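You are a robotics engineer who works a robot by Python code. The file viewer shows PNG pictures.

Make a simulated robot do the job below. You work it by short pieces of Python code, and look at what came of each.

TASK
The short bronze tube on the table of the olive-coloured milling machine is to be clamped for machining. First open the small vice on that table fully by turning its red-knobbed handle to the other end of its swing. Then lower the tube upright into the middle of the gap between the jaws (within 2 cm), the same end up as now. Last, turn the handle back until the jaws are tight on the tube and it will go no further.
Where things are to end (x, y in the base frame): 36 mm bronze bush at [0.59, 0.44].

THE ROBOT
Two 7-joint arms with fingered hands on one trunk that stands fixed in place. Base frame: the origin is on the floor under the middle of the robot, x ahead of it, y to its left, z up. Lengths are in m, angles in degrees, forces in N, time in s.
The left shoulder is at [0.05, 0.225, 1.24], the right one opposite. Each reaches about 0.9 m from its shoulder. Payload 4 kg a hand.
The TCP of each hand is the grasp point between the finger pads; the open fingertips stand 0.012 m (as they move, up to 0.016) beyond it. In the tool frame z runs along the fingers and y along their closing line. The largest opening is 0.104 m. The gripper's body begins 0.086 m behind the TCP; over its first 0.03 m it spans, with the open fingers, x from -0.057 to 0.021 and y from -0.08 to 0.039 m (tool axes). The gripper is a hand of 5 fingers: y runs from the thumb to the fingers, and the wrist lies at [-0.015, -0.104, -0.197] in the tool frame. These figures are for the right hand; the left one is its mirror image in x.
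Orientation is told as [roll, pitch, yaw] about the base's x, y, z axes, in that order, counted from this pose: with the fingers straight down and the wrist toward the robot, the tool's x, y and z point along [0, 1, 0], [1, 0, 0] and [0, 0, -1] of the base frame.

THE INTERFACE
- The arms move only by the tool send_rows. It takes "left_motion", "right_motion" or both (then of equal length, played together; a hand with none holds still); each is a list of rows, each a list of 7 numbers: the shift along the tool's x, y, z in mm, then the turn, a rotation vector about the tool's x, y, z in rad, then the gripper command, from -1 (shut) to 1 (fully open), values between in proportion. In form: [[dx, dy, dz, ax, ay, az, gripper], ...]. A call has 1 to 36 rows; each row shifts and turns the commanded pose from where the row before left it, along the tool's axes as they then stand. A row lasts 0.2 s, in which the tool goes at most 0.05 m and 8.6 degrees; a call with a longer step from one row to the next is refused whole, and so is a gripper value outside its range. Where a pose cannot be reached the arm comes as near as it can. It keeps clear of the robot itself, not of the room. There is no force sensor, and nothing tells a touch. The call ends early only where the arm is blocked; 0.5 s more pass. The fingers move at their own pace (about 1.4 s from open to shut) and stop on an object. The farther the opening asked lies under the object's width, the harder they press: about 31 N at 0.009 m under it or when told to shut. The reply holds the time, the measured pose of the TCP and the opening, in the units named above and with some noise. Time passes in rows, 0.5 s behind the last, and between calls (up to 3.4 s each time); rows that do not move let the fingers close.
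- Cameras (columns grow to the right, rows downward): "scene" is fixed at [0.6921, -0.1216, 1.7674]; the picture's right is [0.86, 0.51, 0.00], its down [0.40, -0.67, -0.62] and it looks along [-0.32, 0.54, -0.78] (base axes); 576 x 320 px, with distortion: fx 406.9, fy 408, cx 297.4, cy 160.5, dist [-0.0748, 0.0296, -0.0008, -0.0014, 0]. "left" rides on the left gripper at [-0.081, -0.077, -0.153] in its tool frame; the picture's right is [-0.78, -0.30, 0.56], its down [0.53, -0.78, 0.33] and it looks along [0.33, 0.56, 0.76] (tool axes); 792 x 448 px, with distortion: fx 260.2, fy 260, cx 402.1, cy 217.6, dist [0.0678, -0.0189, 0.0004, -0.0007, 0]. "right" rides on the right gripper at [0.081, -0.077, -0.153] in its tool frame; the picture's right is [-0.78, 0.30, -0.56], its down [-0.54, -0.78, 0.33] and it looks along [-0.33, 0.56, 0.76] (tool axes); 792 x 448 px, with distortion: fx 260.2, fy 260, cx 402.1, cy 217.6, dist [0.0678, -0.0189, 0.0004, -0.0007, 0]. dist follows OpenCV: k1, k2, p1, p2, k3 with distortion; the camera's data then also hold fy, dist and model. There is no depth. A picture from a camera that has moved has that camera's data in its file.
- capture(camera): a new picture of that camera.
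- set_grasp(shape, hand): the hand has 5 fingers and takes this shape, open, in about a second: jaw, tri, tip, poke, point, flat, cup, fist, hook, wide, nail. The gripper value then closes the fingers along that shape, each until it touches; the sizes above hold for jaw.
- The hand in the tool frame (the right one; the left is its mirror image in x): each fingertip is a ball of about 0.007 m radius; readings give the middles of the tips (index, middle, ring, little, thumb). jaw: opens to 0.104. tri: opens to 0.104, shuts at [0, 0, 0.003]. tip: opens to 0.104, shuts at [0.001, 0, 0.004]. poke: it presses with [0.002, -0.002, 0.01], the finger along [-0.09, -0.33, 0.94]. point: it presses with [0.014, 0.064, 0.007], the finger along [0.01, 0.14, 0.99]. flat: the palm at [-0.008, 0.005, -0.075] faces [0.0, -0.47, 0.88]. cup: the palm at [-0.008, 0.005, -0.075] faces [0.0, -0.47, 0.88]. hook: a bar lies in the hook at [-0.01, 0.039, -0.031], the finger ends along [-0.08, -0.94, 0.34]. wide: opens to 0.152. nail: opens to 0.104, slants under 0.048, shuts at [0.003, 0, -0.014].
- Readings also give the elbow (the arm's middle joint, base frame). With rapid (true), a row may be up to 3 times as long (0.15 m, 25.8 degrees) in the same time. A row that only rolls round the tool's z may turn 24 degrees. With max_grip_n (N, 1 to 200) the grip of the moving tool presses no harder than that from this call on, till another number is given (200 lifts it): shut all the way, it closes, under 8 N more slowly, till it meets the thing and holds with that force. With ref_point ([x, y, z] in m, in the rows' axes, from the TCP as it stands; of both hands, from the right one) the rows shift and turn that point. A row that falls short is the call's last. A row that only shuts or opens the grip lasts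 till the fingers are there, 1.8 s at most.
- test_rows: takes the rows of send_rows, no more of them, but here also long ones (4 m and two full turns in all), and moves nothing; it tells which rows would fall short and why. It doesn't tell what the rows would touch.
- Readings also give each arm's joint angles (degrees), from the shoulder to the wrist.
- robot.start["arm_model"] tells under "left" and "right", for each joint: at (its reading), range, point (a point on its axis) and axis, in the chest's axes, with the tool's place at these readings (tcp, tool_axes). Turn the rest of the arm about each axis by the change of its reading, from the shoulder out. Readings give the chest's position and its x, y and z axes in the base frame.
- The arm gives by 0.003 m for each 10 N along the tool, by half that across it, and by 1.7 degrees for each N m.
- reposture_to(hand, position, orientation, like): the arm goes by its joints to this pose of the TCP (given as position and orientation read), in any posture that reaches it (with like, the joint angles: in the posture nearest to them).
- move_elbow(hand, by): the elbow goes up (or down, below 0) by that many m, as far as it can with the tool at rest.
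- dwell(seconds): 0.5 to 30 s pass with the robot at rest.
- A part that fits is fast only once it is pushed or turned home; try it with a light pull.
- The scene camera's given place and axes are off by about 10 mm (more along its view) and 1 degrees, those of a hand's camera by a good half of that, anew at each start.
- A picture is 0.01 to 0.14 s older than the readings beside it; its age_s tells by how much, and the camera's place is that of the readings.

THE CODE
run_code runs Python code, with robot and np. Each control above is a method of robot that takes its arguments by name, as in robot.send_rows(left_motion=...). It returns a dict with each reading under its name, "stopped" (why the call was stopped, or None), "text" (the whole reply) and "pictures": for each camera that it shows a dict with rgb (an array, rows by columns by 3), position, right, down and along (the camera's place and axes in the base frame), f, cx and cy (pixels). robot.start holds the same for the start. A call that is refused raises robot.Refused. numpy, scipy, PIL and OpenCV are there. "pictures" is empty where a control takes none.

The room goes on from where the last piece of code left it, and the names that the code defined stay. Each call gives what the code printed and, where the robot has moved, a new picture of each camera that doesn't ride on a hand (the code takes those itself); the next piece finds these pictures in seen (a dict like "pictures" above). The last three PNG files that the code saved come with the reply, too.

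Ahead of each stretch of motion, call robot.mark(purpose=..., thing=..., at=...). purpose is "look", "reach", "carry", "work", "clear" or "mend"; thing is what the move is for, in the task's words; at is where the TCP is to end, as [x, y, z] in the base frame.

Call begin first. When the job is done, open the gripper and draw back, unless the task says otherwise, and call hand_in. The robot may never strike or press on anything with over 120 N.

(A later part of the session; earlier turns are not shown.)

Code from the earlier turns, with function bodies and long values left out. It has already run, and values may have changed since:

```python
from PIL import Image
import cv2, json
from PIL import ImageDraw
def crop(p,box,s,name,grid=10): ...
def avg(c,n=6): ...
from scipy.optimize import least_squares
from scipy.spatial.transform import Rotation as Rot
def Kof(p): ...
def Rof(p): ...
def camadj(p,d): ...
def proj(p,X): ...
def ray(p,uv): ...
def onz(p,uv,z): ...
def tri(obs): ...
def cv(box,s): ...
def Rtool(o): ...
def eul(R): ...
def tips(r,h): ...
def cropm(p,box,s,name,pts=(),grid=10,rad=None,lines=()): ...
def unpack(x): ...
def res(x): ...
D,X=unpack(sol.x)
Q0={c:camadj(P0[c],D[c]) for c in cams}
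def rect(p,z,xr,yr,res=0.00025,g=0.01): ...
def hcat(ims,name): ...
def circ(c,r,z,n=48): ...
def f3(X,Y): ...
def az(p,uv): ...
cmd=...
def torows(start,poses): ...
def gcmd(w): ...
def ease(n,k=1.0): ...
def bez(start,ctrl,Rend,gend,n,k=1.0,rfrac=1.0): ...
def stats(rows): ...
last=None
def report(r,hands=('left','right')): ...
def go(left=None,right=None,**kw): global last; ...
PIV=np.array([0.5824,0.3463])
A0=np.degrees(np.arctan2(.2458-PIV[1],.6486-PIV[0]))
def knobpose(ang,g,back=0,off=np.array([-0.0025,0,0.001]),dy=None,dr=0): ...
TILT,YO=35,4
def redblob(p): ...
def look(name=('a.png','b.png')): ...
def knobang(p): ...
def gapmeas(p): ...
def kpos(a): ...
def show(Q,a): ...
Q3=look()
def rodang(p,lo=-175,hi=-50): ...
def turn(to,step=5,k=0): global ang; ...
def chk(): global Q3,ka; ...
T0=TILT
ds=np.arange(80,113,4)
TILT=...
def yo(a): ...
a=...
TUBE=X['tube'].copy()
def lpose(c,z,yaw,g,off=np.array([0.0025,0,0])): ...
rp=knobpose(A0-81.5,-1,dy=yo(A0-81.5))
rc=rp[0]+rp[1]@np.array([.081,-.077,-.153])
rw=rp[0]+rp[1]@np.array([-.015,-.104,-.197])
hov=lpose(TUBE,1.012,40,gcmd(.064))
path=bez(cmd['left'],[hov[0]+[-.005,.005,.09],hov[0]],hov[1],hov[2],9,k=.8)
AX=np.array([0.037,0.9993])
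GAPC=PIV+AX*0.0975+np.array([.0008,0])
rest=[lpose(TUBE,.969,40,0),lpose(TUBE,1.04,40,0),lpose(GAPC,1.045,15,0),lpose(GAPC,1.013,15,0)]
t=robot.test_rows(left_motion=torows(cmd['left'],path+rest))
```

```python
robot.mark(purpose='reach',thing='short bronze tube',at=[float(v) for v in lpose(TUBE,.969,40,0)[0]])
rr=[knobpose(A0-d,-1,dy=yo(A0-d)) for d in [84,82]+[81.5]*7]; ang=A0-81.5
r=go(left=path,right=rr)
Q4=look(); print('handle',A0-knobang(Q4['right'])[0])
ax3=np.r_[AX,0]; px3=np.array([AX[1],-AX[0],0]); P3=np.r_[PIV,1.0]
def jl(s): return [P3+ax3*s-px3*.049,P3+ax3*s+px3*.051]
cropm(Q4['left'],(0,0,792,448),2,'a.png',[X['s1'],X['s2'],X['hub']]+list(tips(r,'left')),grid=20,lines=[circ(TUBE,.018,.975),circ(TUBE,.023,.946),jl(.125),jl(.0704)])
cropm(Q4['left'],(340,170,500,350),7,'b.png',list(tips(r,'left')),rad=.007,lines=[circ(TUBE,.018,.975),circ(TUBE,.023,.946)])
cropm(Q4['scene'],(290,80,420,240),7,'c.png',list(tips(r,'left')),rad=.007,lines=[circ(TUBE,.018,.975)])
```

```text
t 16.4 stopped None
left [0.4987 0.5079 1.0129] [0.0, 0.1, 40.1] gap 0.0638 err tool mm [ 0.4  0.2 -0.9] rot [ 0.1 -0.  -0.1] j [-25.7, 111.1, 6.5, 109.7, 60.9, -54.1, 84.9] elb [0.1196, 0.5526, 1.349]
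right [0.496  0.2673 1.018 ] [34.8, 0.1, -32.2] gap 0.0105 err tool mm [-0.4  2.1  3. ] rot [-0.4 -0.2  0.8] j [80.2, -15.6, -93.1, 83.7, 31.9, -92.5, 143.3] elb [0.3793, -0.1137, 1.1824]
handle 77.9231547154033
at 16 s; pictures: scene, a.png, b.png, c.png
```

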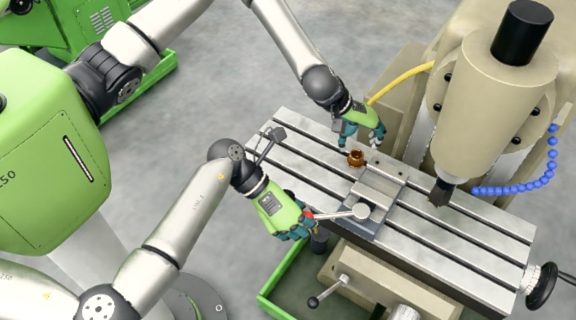

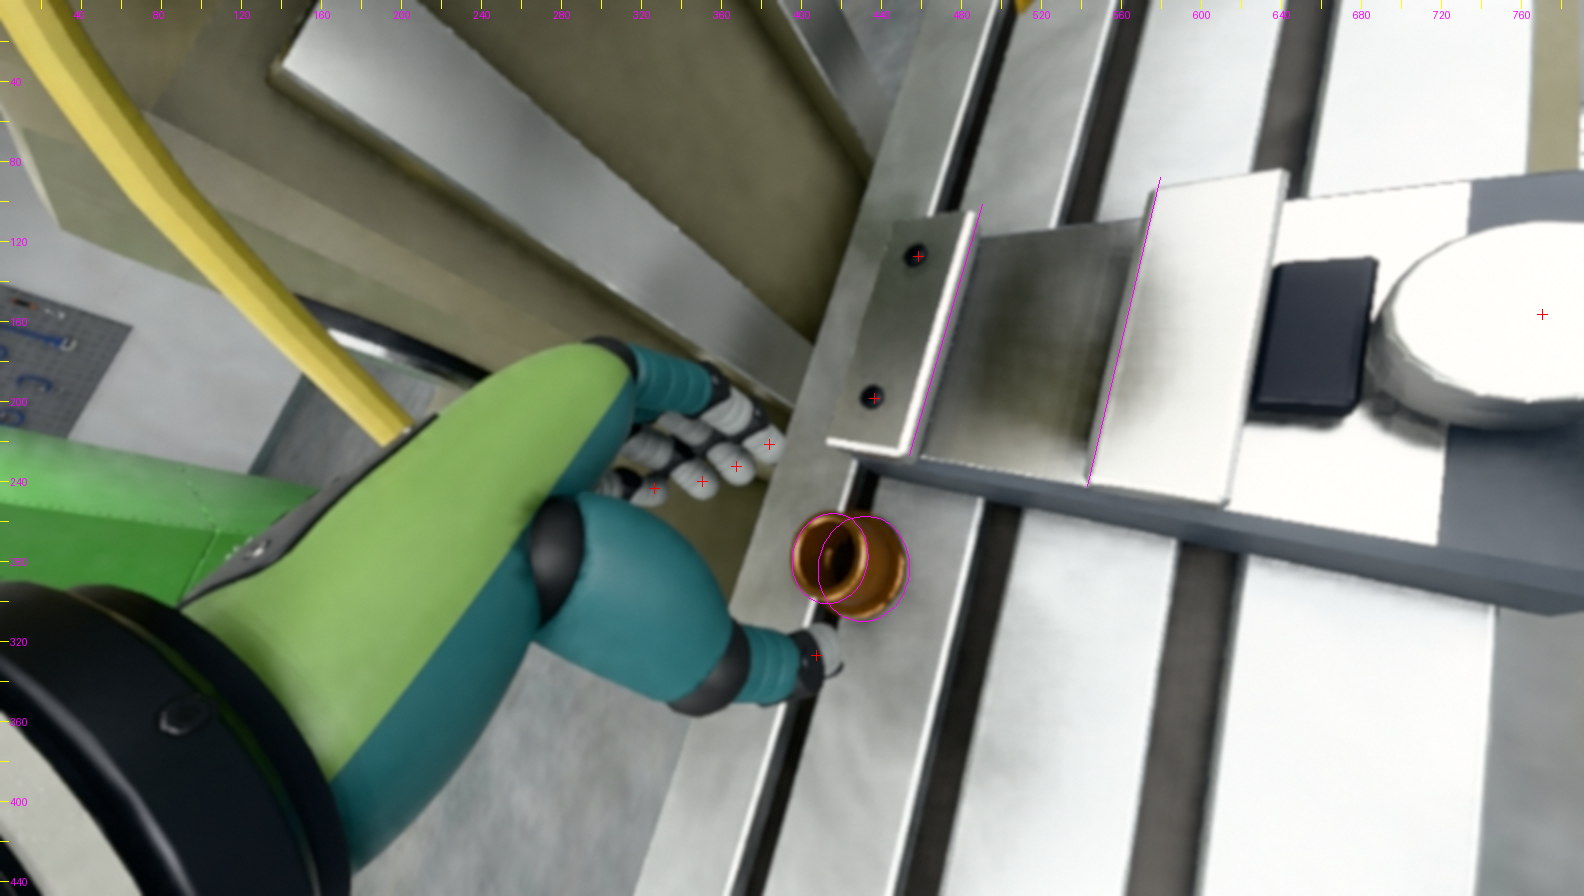

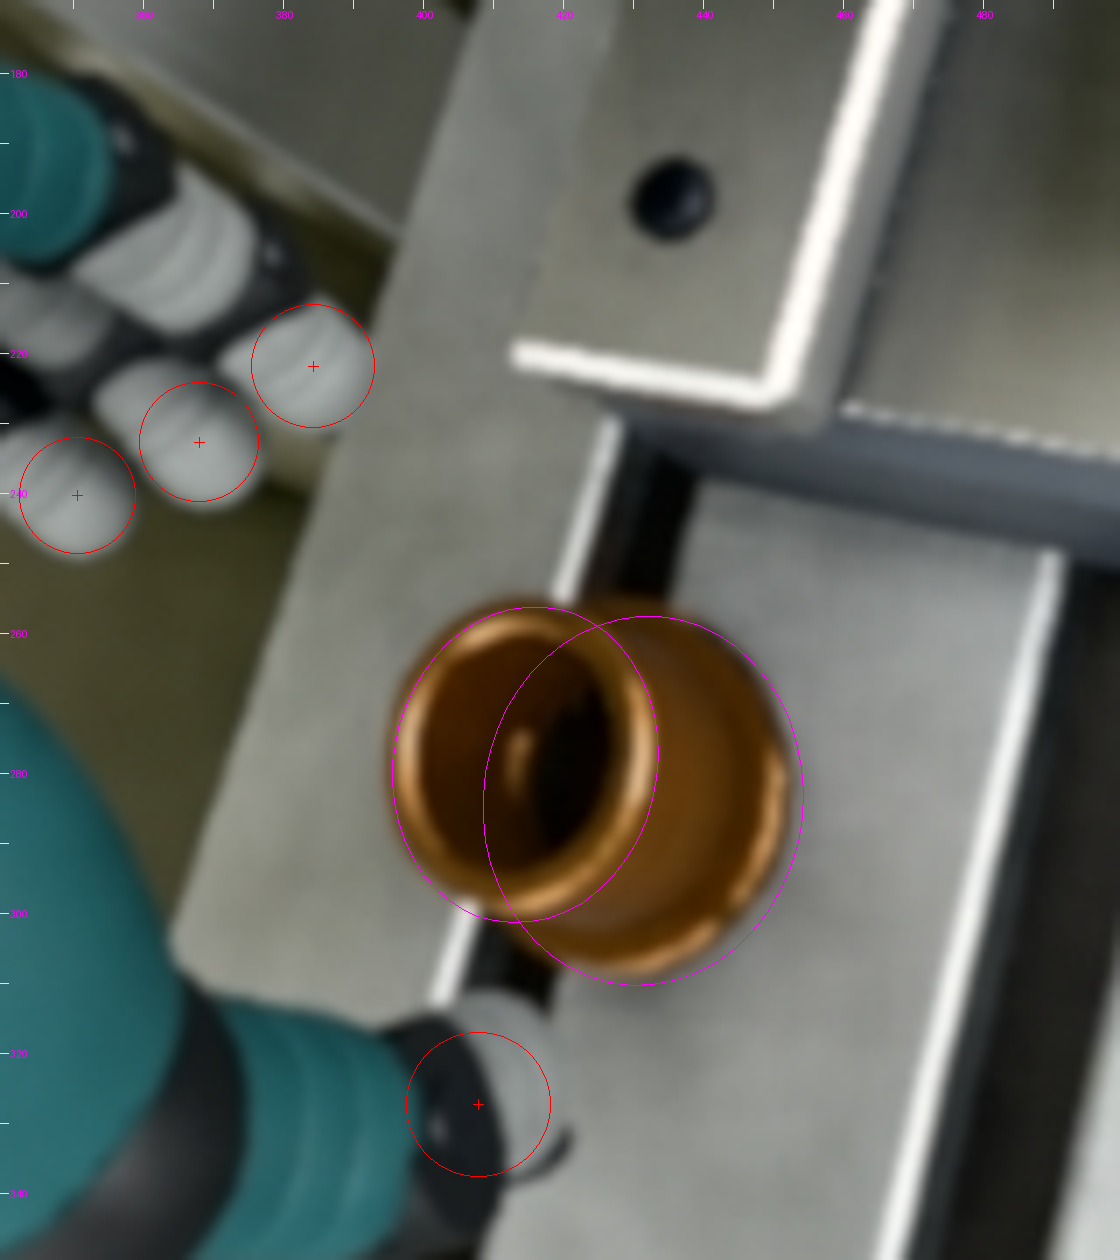

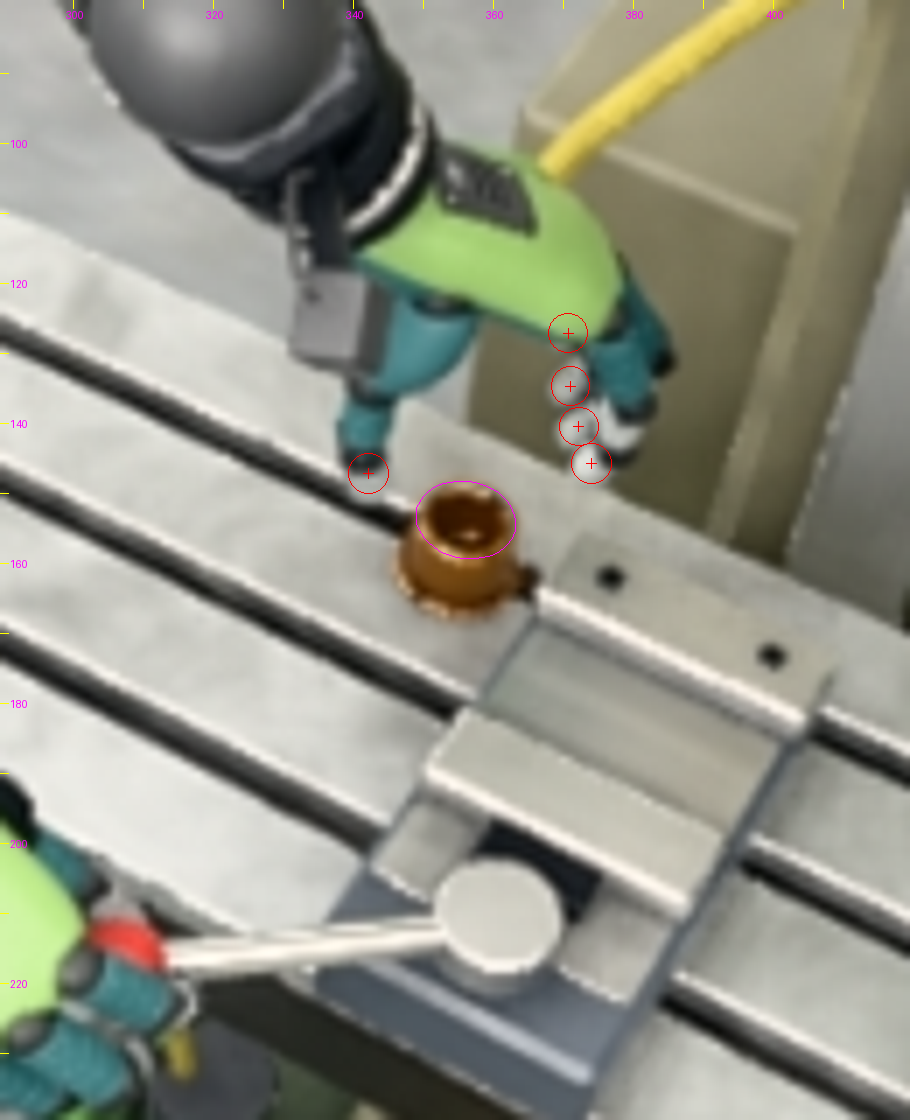

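```python
TUBE=np.array([0.4976,0.5098,.975])
Gp=lpose(TUBE,.9685,40,gcmd(.056))
path=bez(cmd['left'],[Gp[0]],Gp[1],Gp[2],4)+[(Gp[0],Gp[1],-1)]
r=go(left=path,max_grip_n=16)
print(r['left_fingertips'])
Q5=look()
cropm(Q5['left'],(320,170,500,350),6,'a.png',list(tips(r,'left')),rad=.007,lines=[circ(TUBE,.018,.975),circ(TUBE,.0225,.946)])
cropm(Q5['scene'],(290,80,420,240),7,'b.png',list(tips(r,'left')),rad=.007,lines=[circ(TUBE,.018,.975)])
```

```text
t 19.5 stopped None
left [0.4983 0.5072 0.97  ] [0.0, 0.1, 40.1] gap 0.0265 err tool mm [ 0.1 -1.1 -1.5] rot [ 0.1 -0.  -0.1] j [-35.1, 111.3, 9.3, 108.6, 54.8, -50.6, 91.0] elb [0.1413, 0.55, 1.3325]
[[-0.0066, 0.021, 0.004], [0.0117, 0.021, 0.0035], [0.0273, 0.0157, 0.0], [0.0429, 0.0166, -0.0122], [-0.001, -0.0219, 0.0033]]
at 19 s; pictures: scene, a.png, b.png
```

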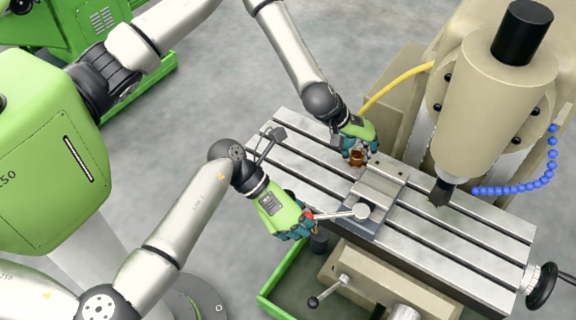

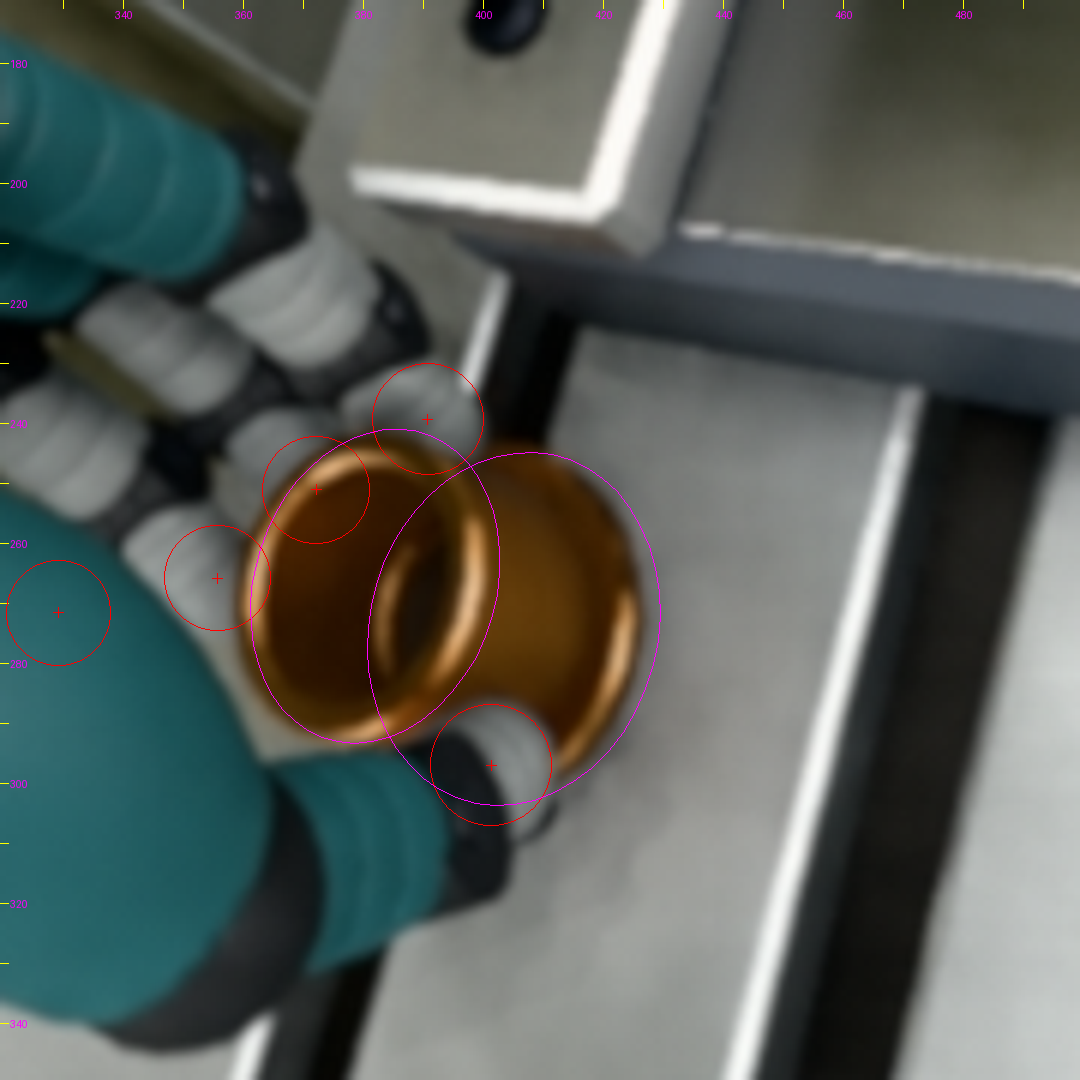

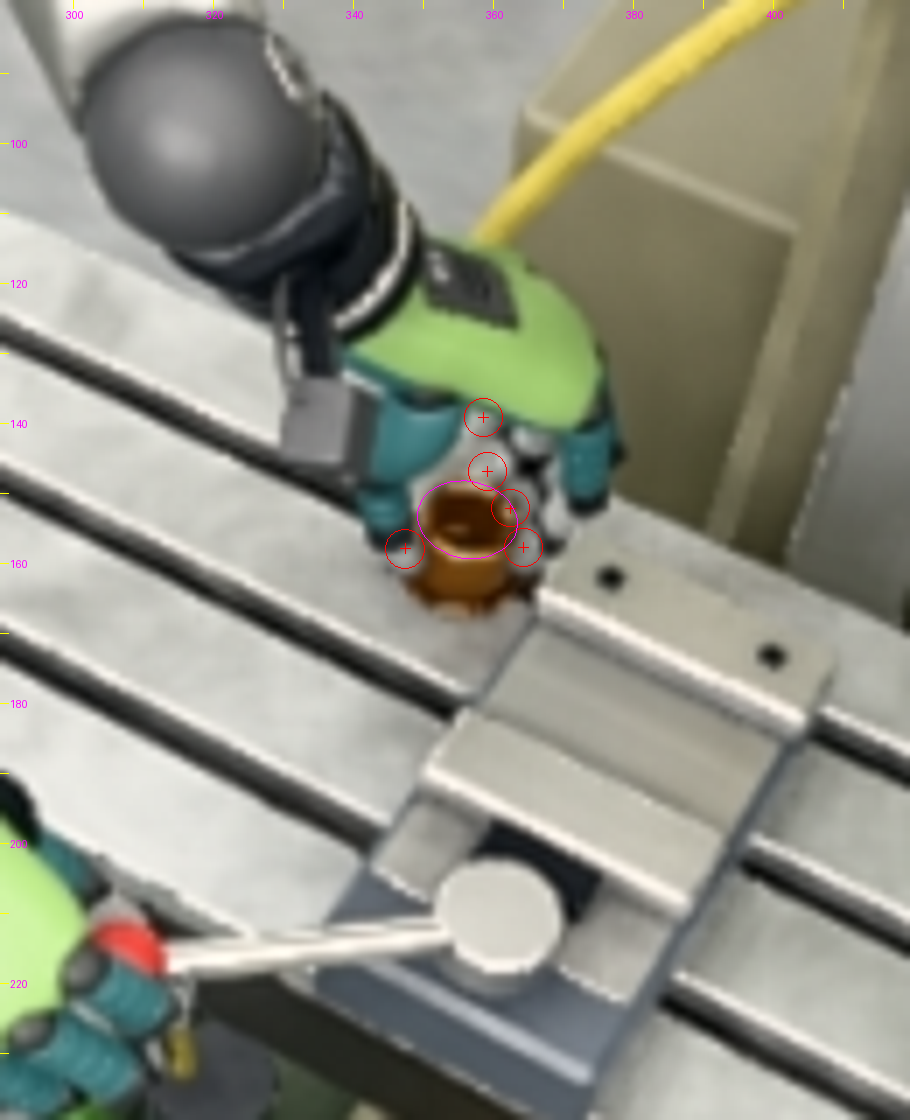

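```python
r5=r
H=lpose(GAPC,1.040,15,-1); s0=cmd['left'][0]
path=bez(cmd['left'],[s0+[-.002,0,.075],s0+[-.002,0,.115],H[0]+[-.012,.008,.035],H[0]],H[1],-1,14,k=.8)
for p,R,g in path: print(p,'bottom',(p[2]-.029).round(3),'edge x',(p[0]+.023).round(3))
print(stats(torows(cmd['left'],path)))
robot.mark(purpose='carry',thing='short bronze tube',at=[float(v) for v in lpose(GAPC,1.013,15,-1)[0]])
r=go(left=path)
print(r['left_fingertips'])
Q6=look()
c6=np.array(r['left_position'])+Rtool(r['left_orientation'])@np.array([.0025,0,0]); zt=c6[2]+.005
ls=[circ(c6,.018,zt),circ(c6,.0225,zt-.029),circ(c6,.0225,zt-.034),jl(.125),jl(.0704)]
cropm(Q6['left'],(320,170,520,350),6,'a.png',list(tips(r,'left')),rad=.007,lines=ls)
cropm(Q6['scene'],(340,110,430,220),10,'b.png',list(tips(r,'left')),rad=.007,lines=ls)
cropm(Q6['right'],(0,0,396,300),4,'c.png',list(tips(r,'left')),rad=.007,lines=ls,grid=20)
```

```text
[0.499  0.5079 0.9757] bottom 0.947 edge x 0.522
[0.4988 0.5078 0.988 ] bottom 0.959 edge x 0.522
[0.499  0.5074 1.0039] bottom 0.975 edge x 0.522
[0.5004 0.5061 1.0213] bottom 0.992 edge x 0.523
[0.5042 0.503  1.0381] bottom 1.009 edge x 0.527
[0.5115 0.4974 1.052 ] bottom 1.023 edge x 0.534
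[0.5225 0.4891 1.0615] bottom 1.032 edge x 0.546
[0.5365 0.4787 1.0659] bottom 1.037 edge x 0.559
[0.5514 0.4676 1.0655] bottom 1.037 edge x 0.574
[0.5651 0.4575 1.0615] bottom 1.032 edge x 0.588
[0.5757 0.4497 1.0553] bottom 1.026 edge x 0.599
[0.5825 0.4448 1.0488] bottom 1.02 edge x 0.606
[0.5861 0.4423 1.0433] bottom 1.014 edge x 0.609
[0.5875 0.4413 1.04  ] bottom 1.011 edge x 0.61
(14, np.float64(18.6), np.float64(2.6))
t 22.8 stopped None
left [0.5861 0.4417 1.0397] [0.0, 0.1, 15.0] gap 0.026 err tool mm [ 0.7 -1.2  0.3] rot [0.1 0.  0. ] j [-40.4, 124.2, 19.4, 97.7, 79.5, -36.3, 58.1] elb [0.1947, 0.5104, 1.3809]
[[-0.0055, 0.0212, 0.0039], [0.011, 0.021, 0.0047], [0.0273, 0.0157, 0.0], [0.0429, 0.0166, -0.0122], [-0.001, -0.0219, 0.0033]]
at 23 s; pictures: scene, a.png, b.png, c.png
```

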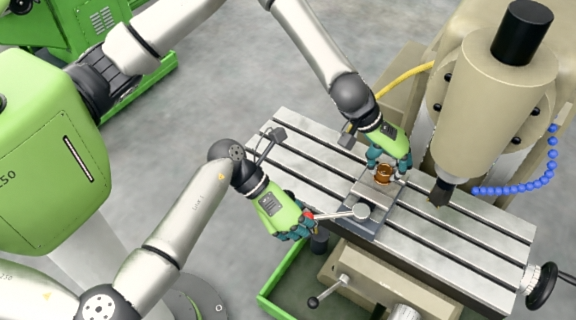

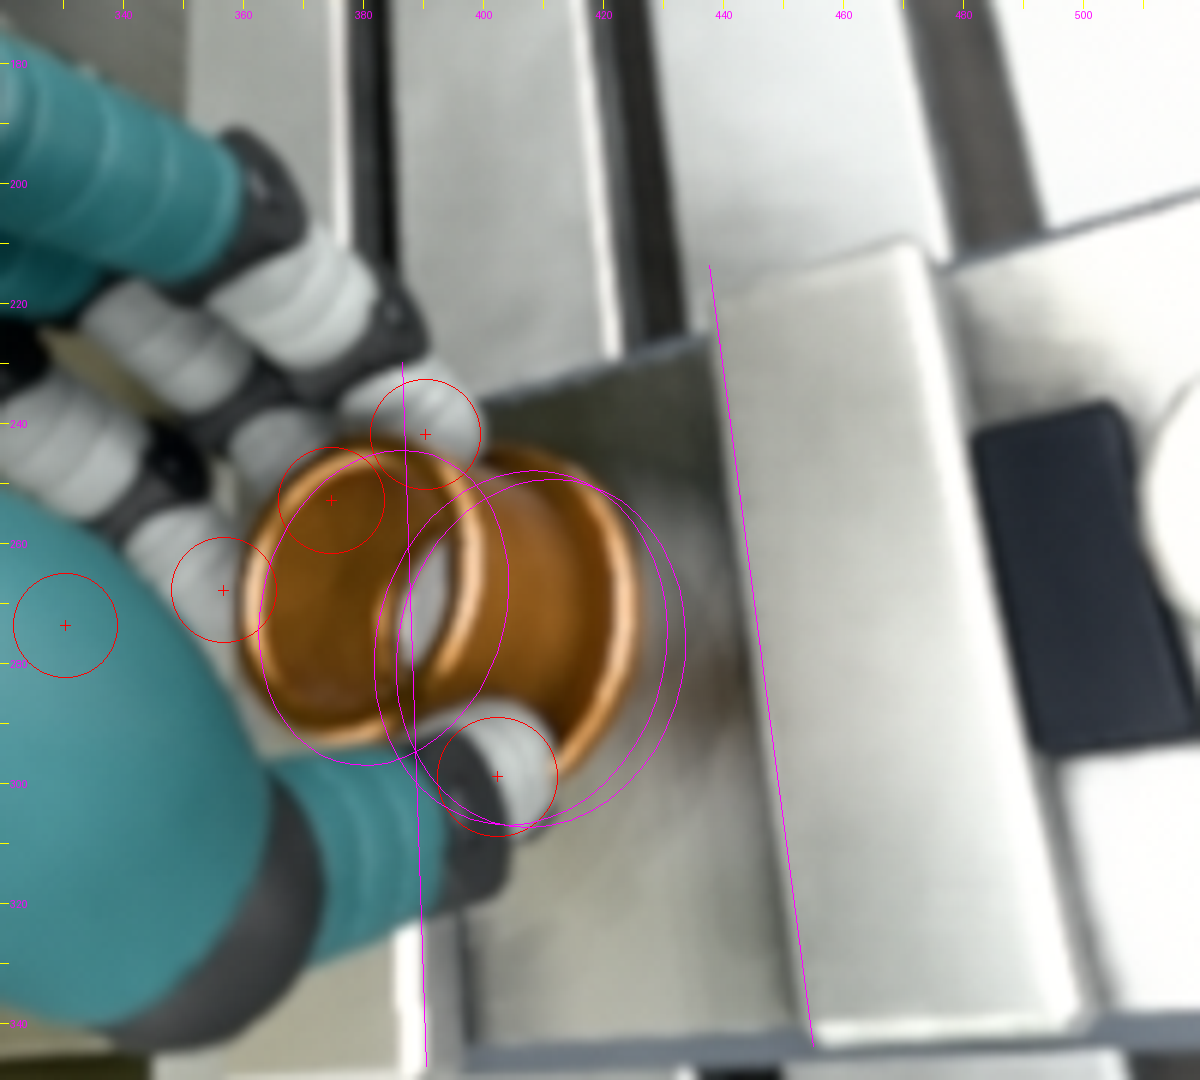

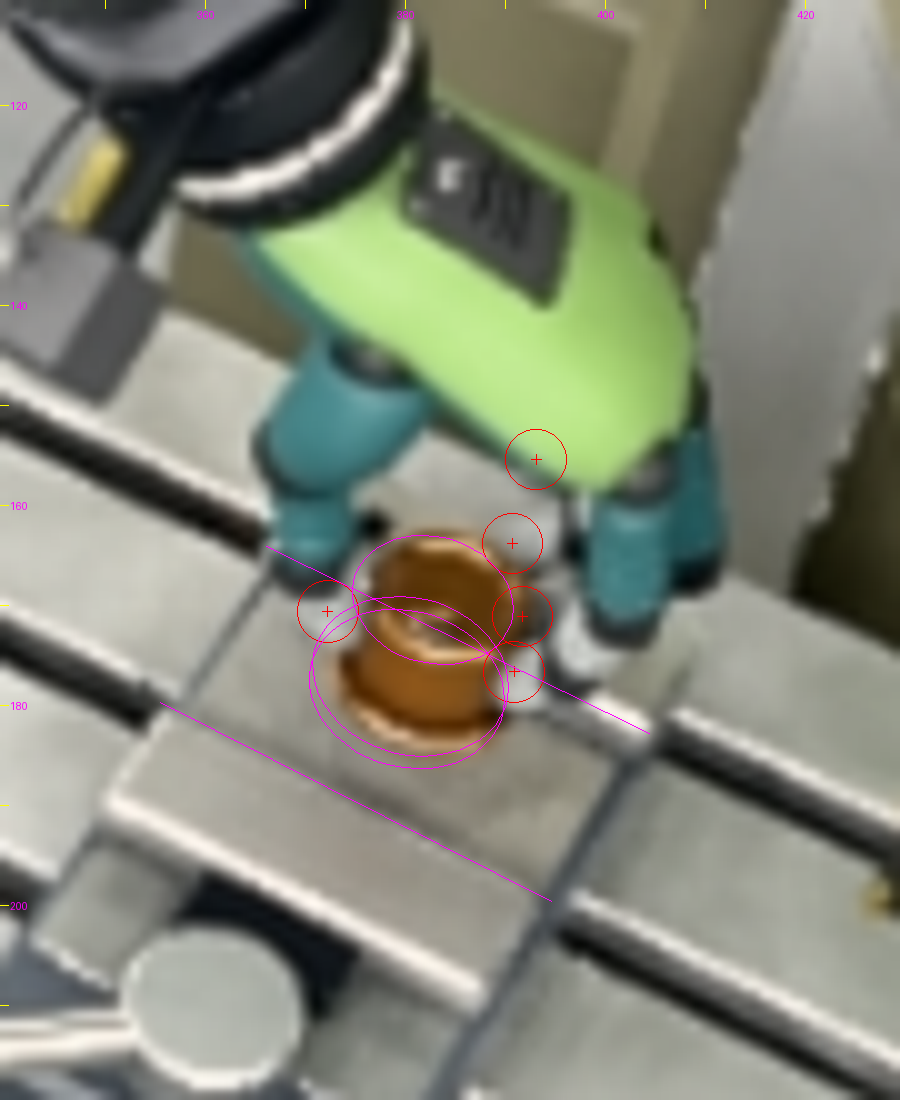

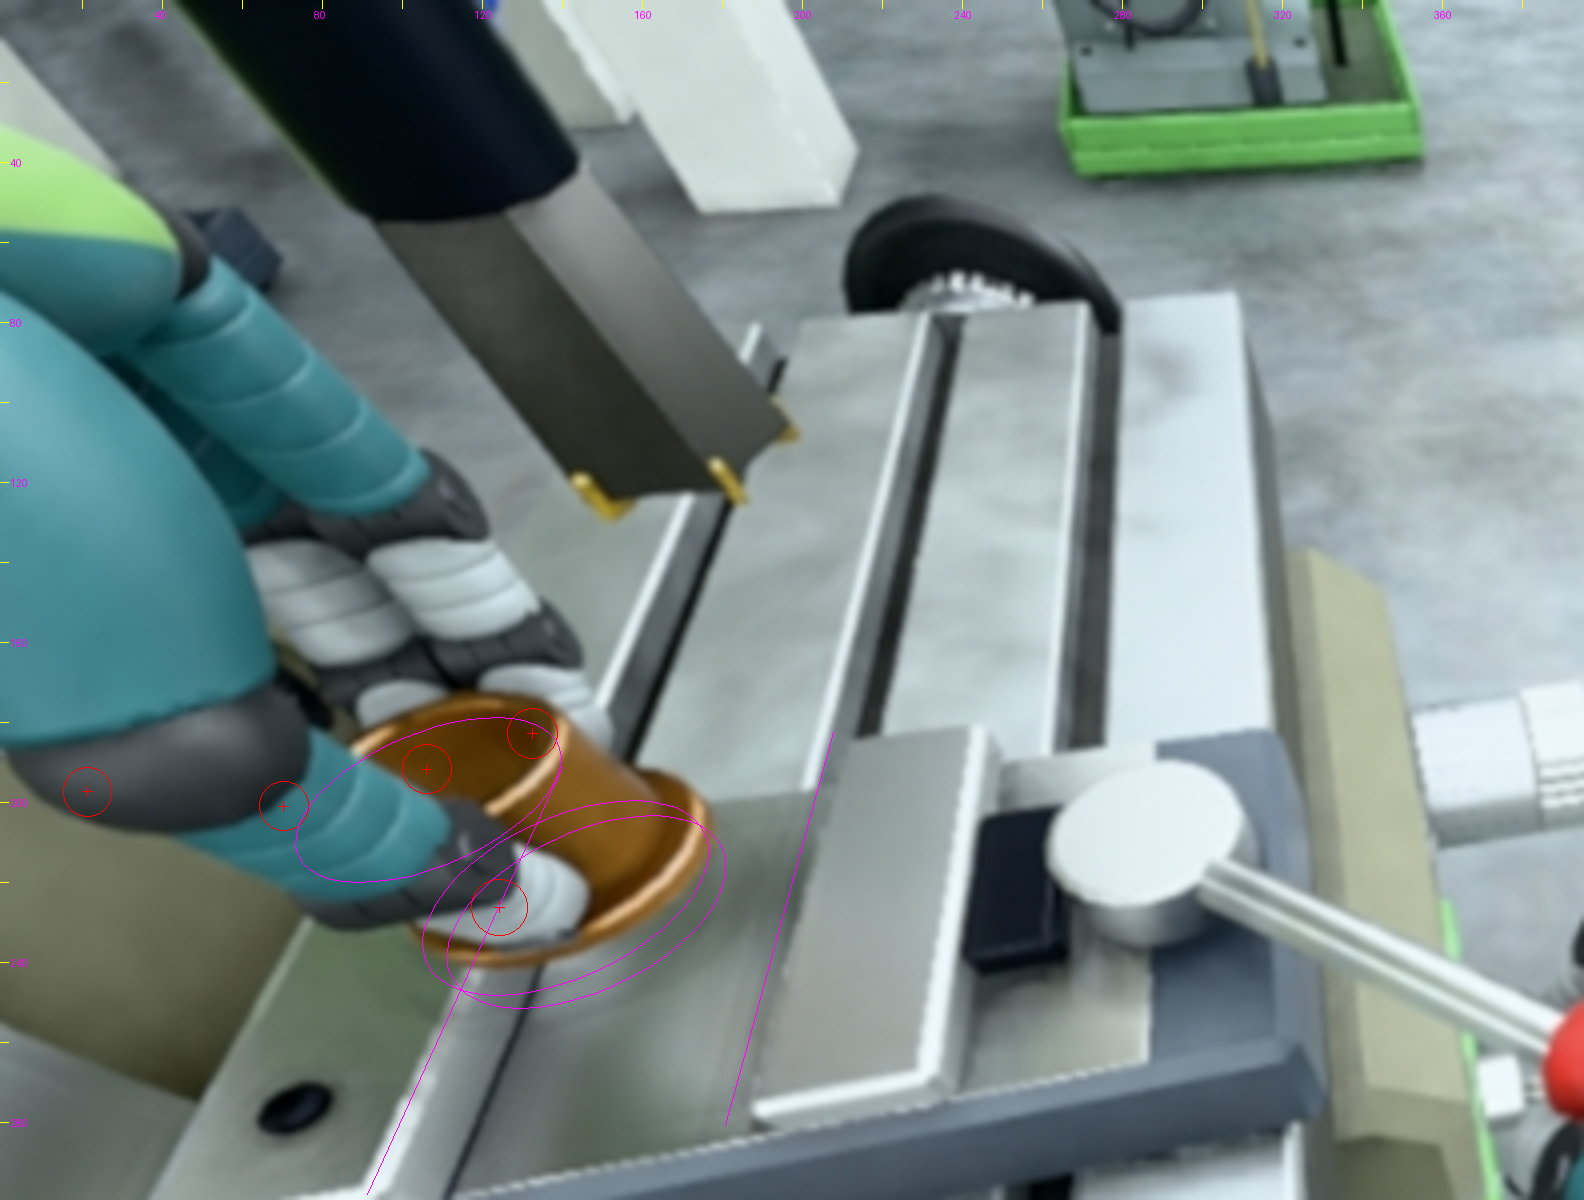

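```python
def outline(p,box,s=4):
    a=np.array(Image.fromarray(p['rgb']).crop(box).resize(((box[2]-box[0])*s,(box[3]-box[1])*s),Image.BICUBIC)).astype(float)
    sat=(a[...,0]-a[...,2])/(a.sum(2)+30)
    m=((sat>0.125)&(a[...,0]>a[...,1]*1.12)&(a[...,1]>a[...,2]*1.15)).astype(np.uint8)
    m=cv2.morphologyEx(m,cv2.MORPH_CLOSE,np.ones((9,9),np.uint8))
    c=max(cv2.findContours(m,cv2.RETR_EXTERNAL,cv2.CHAIN_APPROX_NONE)[0],key=cv2.contourArea)[::4,0,:]
    return (c+.5)/s-.5+np.array(box[:2])
def tubecircles(top,tilt,sh):
    r,h,rf,hf=sh; R=Rot.from_rotvec([tilt[0],tilt[1],0]).as_matrix()
    f=lambda rr,z:top+circ([0,0],rr,z,40)@R.T
    return [f(r,0),f(r,-h+hf),f(rf,-h+hf),f(rf,-h)]
def sdist(p,cs,pts):
    out=[]
    for a,b in [(0,1),(2,3)]:
        uv=proj(p,np.r_[cs[a],cs[b]]); 
        from scipy.spatial import ConvexHull
        e=ConvexHull(uv).equations; out.append((pts@e[:,:2].T+e[:,2]).max(1))
    return np.minimum(*out)
def bx(p,c,w): u=proj(p,c)[0]; return (max(0,int(u[0]-w)),max(0,int(u[1]-w)),int(u[0]+w),int(u[1]+w))
c0=TUBE-[0,0,.017]
views0=[(Q0['left'],25),(Q0['scene'],16),(Q1['right'],40),(Q4['left'],45),(Q1['scene'],16)]
O0=[outline(p,bx(p,c0,w)) for p,w in views0]
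def f0(x):
    cs=tubecircles(x[:3],[0,0],x[3:7]); r=[]
    for i,((p,w),o) in enumerate(zip(views0,O0)): r+=list(sdist(p,cs,o+x[8+2*i:10+2*i])-x[7])
    return np.r_[r,x[8:]/.3,(x[3]-.018)/.00005,(x[6]-.003)/.0005]
s0_=least_squares(f0,np.r_[TUBE,.018,.033,.0225,.003,0,np.zeros(10)],x_scale=[.001]*7+[1]*11,loss='soft_l1',f_scale=.5)
print(s0_.x,np.std(s0_.fun)); SH=s0_.x[3:7]
ims=[]
c1=c6-[0,0,.012]
views=[(Q6['left'],50),(Q6['scene'],18),(Q6['right'],60)]
O6=[outline(p,bx(p,c1,w)) for p,w in views]
for (p,w),o in zip(views,O6):
    b=bx(p,c1,w); s=int(560/(2*w)); crop(p,b,s,'t.png'); im=Image.open('t.png').copy(); d=ImageDraw.Draw(im)
    for i,u in enumerate(o):
        x,y=(u-b[:2]+.5)*s; d.ellipse([x-1,y-1,x+1,y+1],fill=(0,255,0))
        if i%10==0: d.text((x+2,y),str(i),fill=(255,0,0))
    ims.append(im)
hcat(ims,'a.png')
```

```text
[ 0.4977  0.5106  0.9762  0.018   0.0272  0.024   0.0031 -0.7043 -0.0046 -0.2237  0.2075 -0.8092  0.1676  0.0417  0.0558  0.2457  0.1758 -0.857 ] 0.8530261013434569
at 23 s; pictures: t.png, a.png
```

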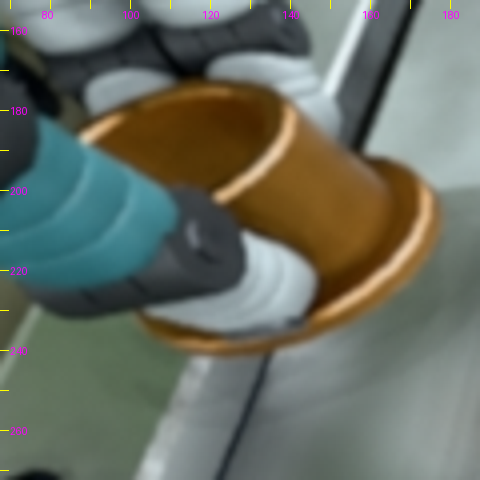

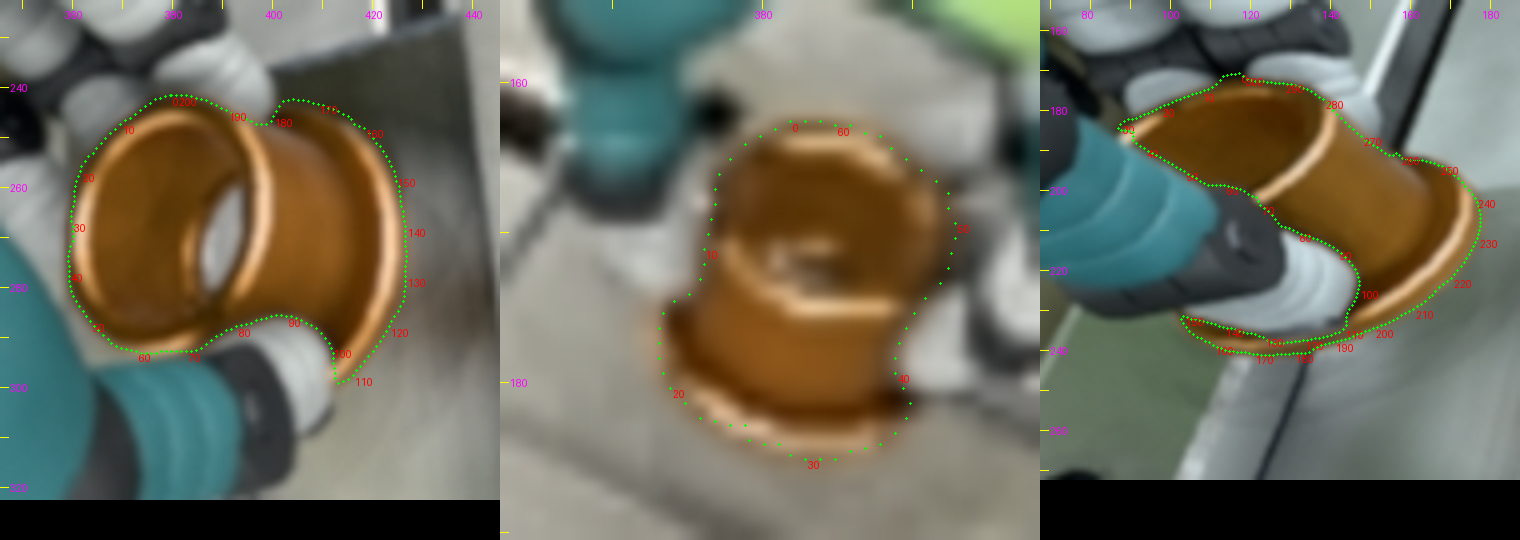

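```python
def prof(p,z,x0,x1,ys):
    XX,YY=np.meshgrid(np.linspace(x0,x1,20),ys); YY=YY-0.036*(XX-.5)
    uv=proj(p,np.stack([XX.ravel(),YY.ravel(),np.full(XX.size,z)],1)).reshape(XX.shape+(2,)).astype(np.float32)
    return cv2.remap(p['rgb'].mean(2).astype(np.float32),uv[...,0],uv[...,1],cv2.INTER_CUBIC).mean(1)
ys=np.arange(.32,.48,.0002)
import matplotlib
```

```text
Traceback (most recent call last):
  File "code27", line 7, in <module>
    import matplotlib
ModuleNotFoundError: No module named 'matplotlib'
at 23 s; pictures: none, as the robot has not moved
```

```python
V=[Q0['scene'],Q0['left'],Q0['right'],Q1['right'],Q4['left'],Q5['left']]
hcat([rect(p,.942,(.46,.52),(.32,.54),.00025) for p in V],'a.png')
sel=[np.r_[0:62,110:176,186:len(O6[0])],np.r_[0:36,54:len(O6[1])],np.r_[2:26,156:186,200:292]]
def f6(x):
    cs=tubecircles(x[:3],x[3:5],SH); r=[]
    for i,((p,w),o,s) in enumerate(zip(views,O6,sel)): r+=list((sdist(p,cs,o[s]+x[6+2*i:8+2*i])-x[5])*.4)
    return np.r_[r,x[6:8]/.7,x[8:10]/.3,(x[10:12]-[-4,2])/3,(x[5]+.7)/.2]
s6=least_squares(f6,np.r_[c6[0],c6[1],zt,0,0,-.7,np.zeros(6)],x_scale=[.001]*3+[.01]*2+[1]*7,loss='soft_l1',f_scale=.5)
print(s6.x,np.degrees(s6.x[3:5]),np.std(s6.fun))
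cs=tubecircles(s6.x[:3],s6.x[3:5],SH); print('bottom centre',cs[3][:-1].mean(0),cs[3][:,2].min(),'TCP',last['left_position'],cmd['left'][0])
ims=[]
for (p,w) in views:
    b=bx(p,c1,w); cropm(p,b,int(560/(2*w)),'t.png',lines=cs); ims.append(Image.open('t.png').copy())
hcat(ims,'b.png')
```

```text
[ 0.5881  0.4435  1.0488  0.0521 -0.0102 -0.7304  0.2374 -1.3853 -0.0957 -0.0955 -4.1494 -0.4169] [ 2.9854 -0.5816] 0.36555809667491207
bottom centre [0.5883 0.4449 1.0216] 1.0203342355384841 TCP [0.5861, 0.4417, 1.0397] [0.5875 0.4413 1.04  ]
at 23 s; pictures: a.png, t.png, b.png
```

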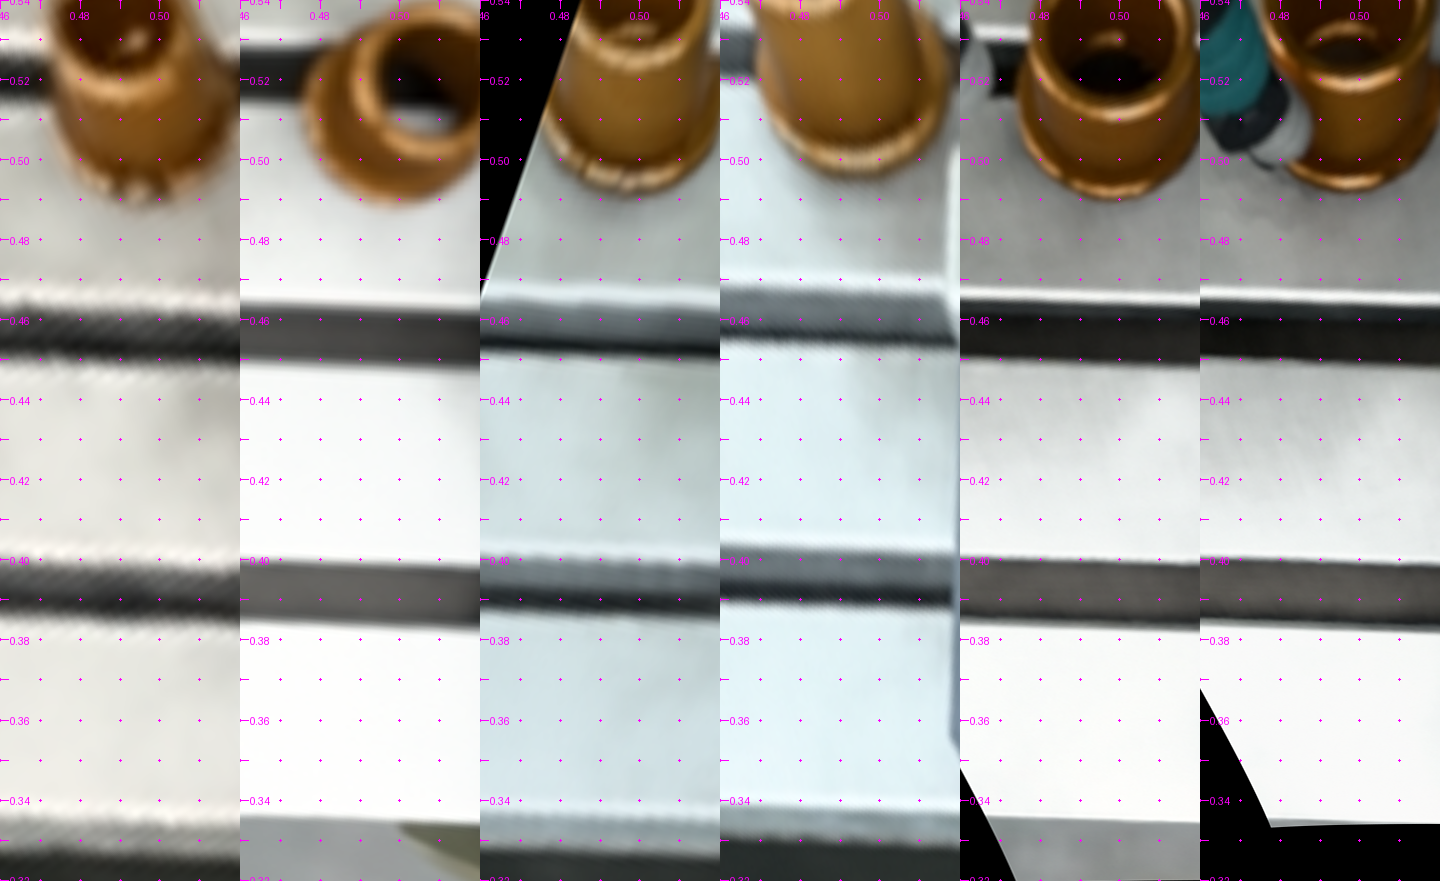

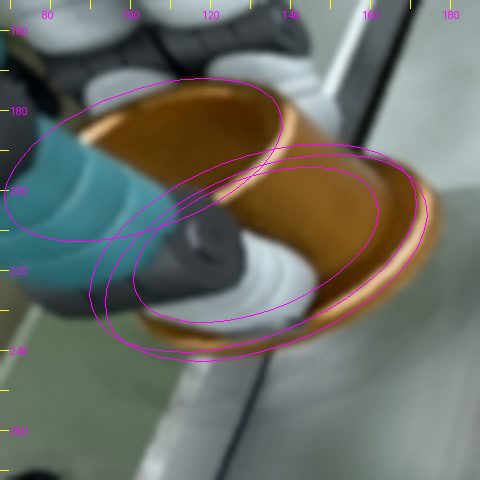

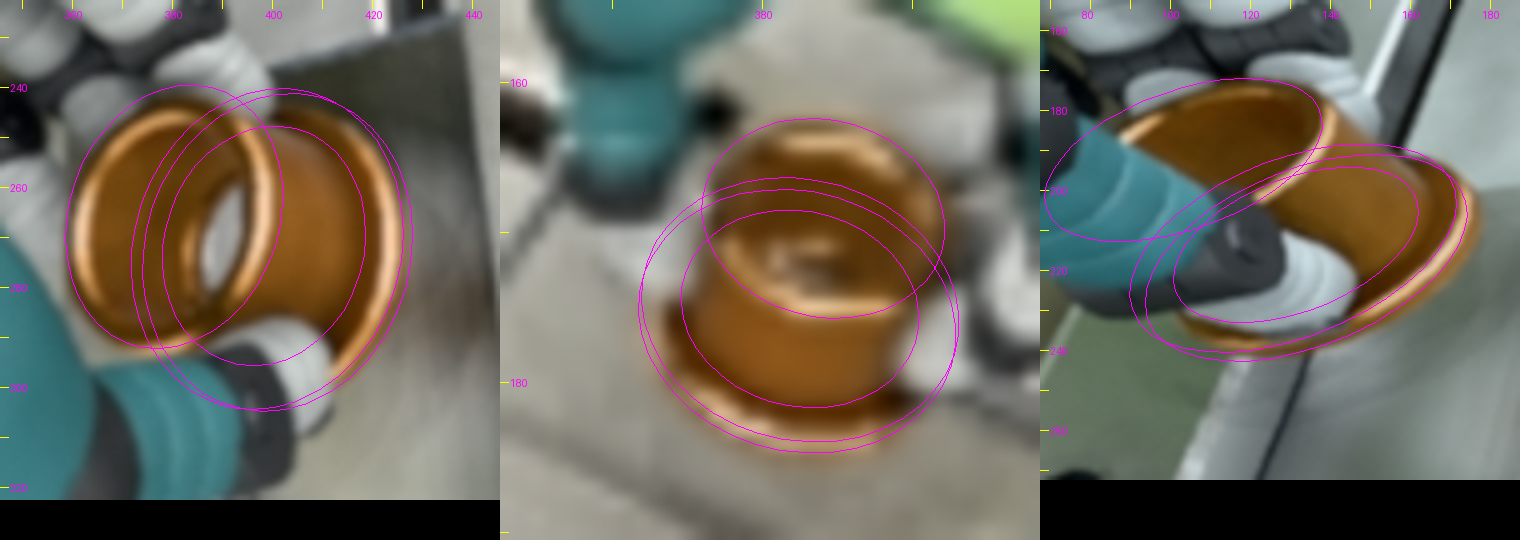

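```python
OFF=np.array([.0029,.0023,0]); PC=np.array([.5875,.4441])
zs=[1.038,1.034,1.029,1.024,1.019,1.014,1.010,1.0075]; yw=[12,7,1,-5,-9,-10,-10,-10]
path=[lpose(PC,z,y,-1,OFF) for z,y in zip(zs,yw)]
print(stats(torows(cmd['left'],path)), robot.test_rows(left_motion=torows(cmd['left'],path))['text'])
r=go(left=path); print(r['left_fingertips'])
Q7=look()
SH2=[.0178,.030,.0227,.003]
ls=tubecircles(np.r_[PC,.9853+.030],[0,0],SH2)+[jl(.125),jl(.0704)]
cropm(Q7['left'],(320,170,520,350),6,'a.png',list(tips(r,'left')),rad=.007,lines=ls)
cropm(Q7['scene'],(340,130,430,220),10,'b.png',list(tips(r,'left')),rad=.007,lines=ls)
cropm(Q7['right'],(50,150,250,320),6,'c.png',lines=ls,grid=20)
```

```text
(8, np.float64(5.0), np.float64(6.0)) every row is in reach
left fingertips at the last pose, as now bent (base frame): [[0.604, 0.432, 1.004], [0.607, 0.449, 1.004], [0.604, 0.466, 1.008], [0.608, 0.481, 1.02], [0.563, 0.445, 1.005]]
t 24.6 stopped None
left [0.586  0.4415 1.0092] [-0.1, -0.1, -9.9] gap 0.0262 err tool mm [ 0.1  1.3 -1.7] rot [-0.1 -0.1 -0.1] j [-48.5, 116.5, 27.1, 92.0, 101.8, -29.0, 9.5] elb [0.1859, 0.5349, 1.3387]
[[-0.0055, 0.0212, 0.0039], [0.011, 0.021, 0.0047], [0.0267, 0.0142, 0.0], [0.0429, 0.0166, -0.0122], [-0.001, -0.0219, 0.0033]]
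at 25 s; pictures: scene, a.png, b.png, c.png
```

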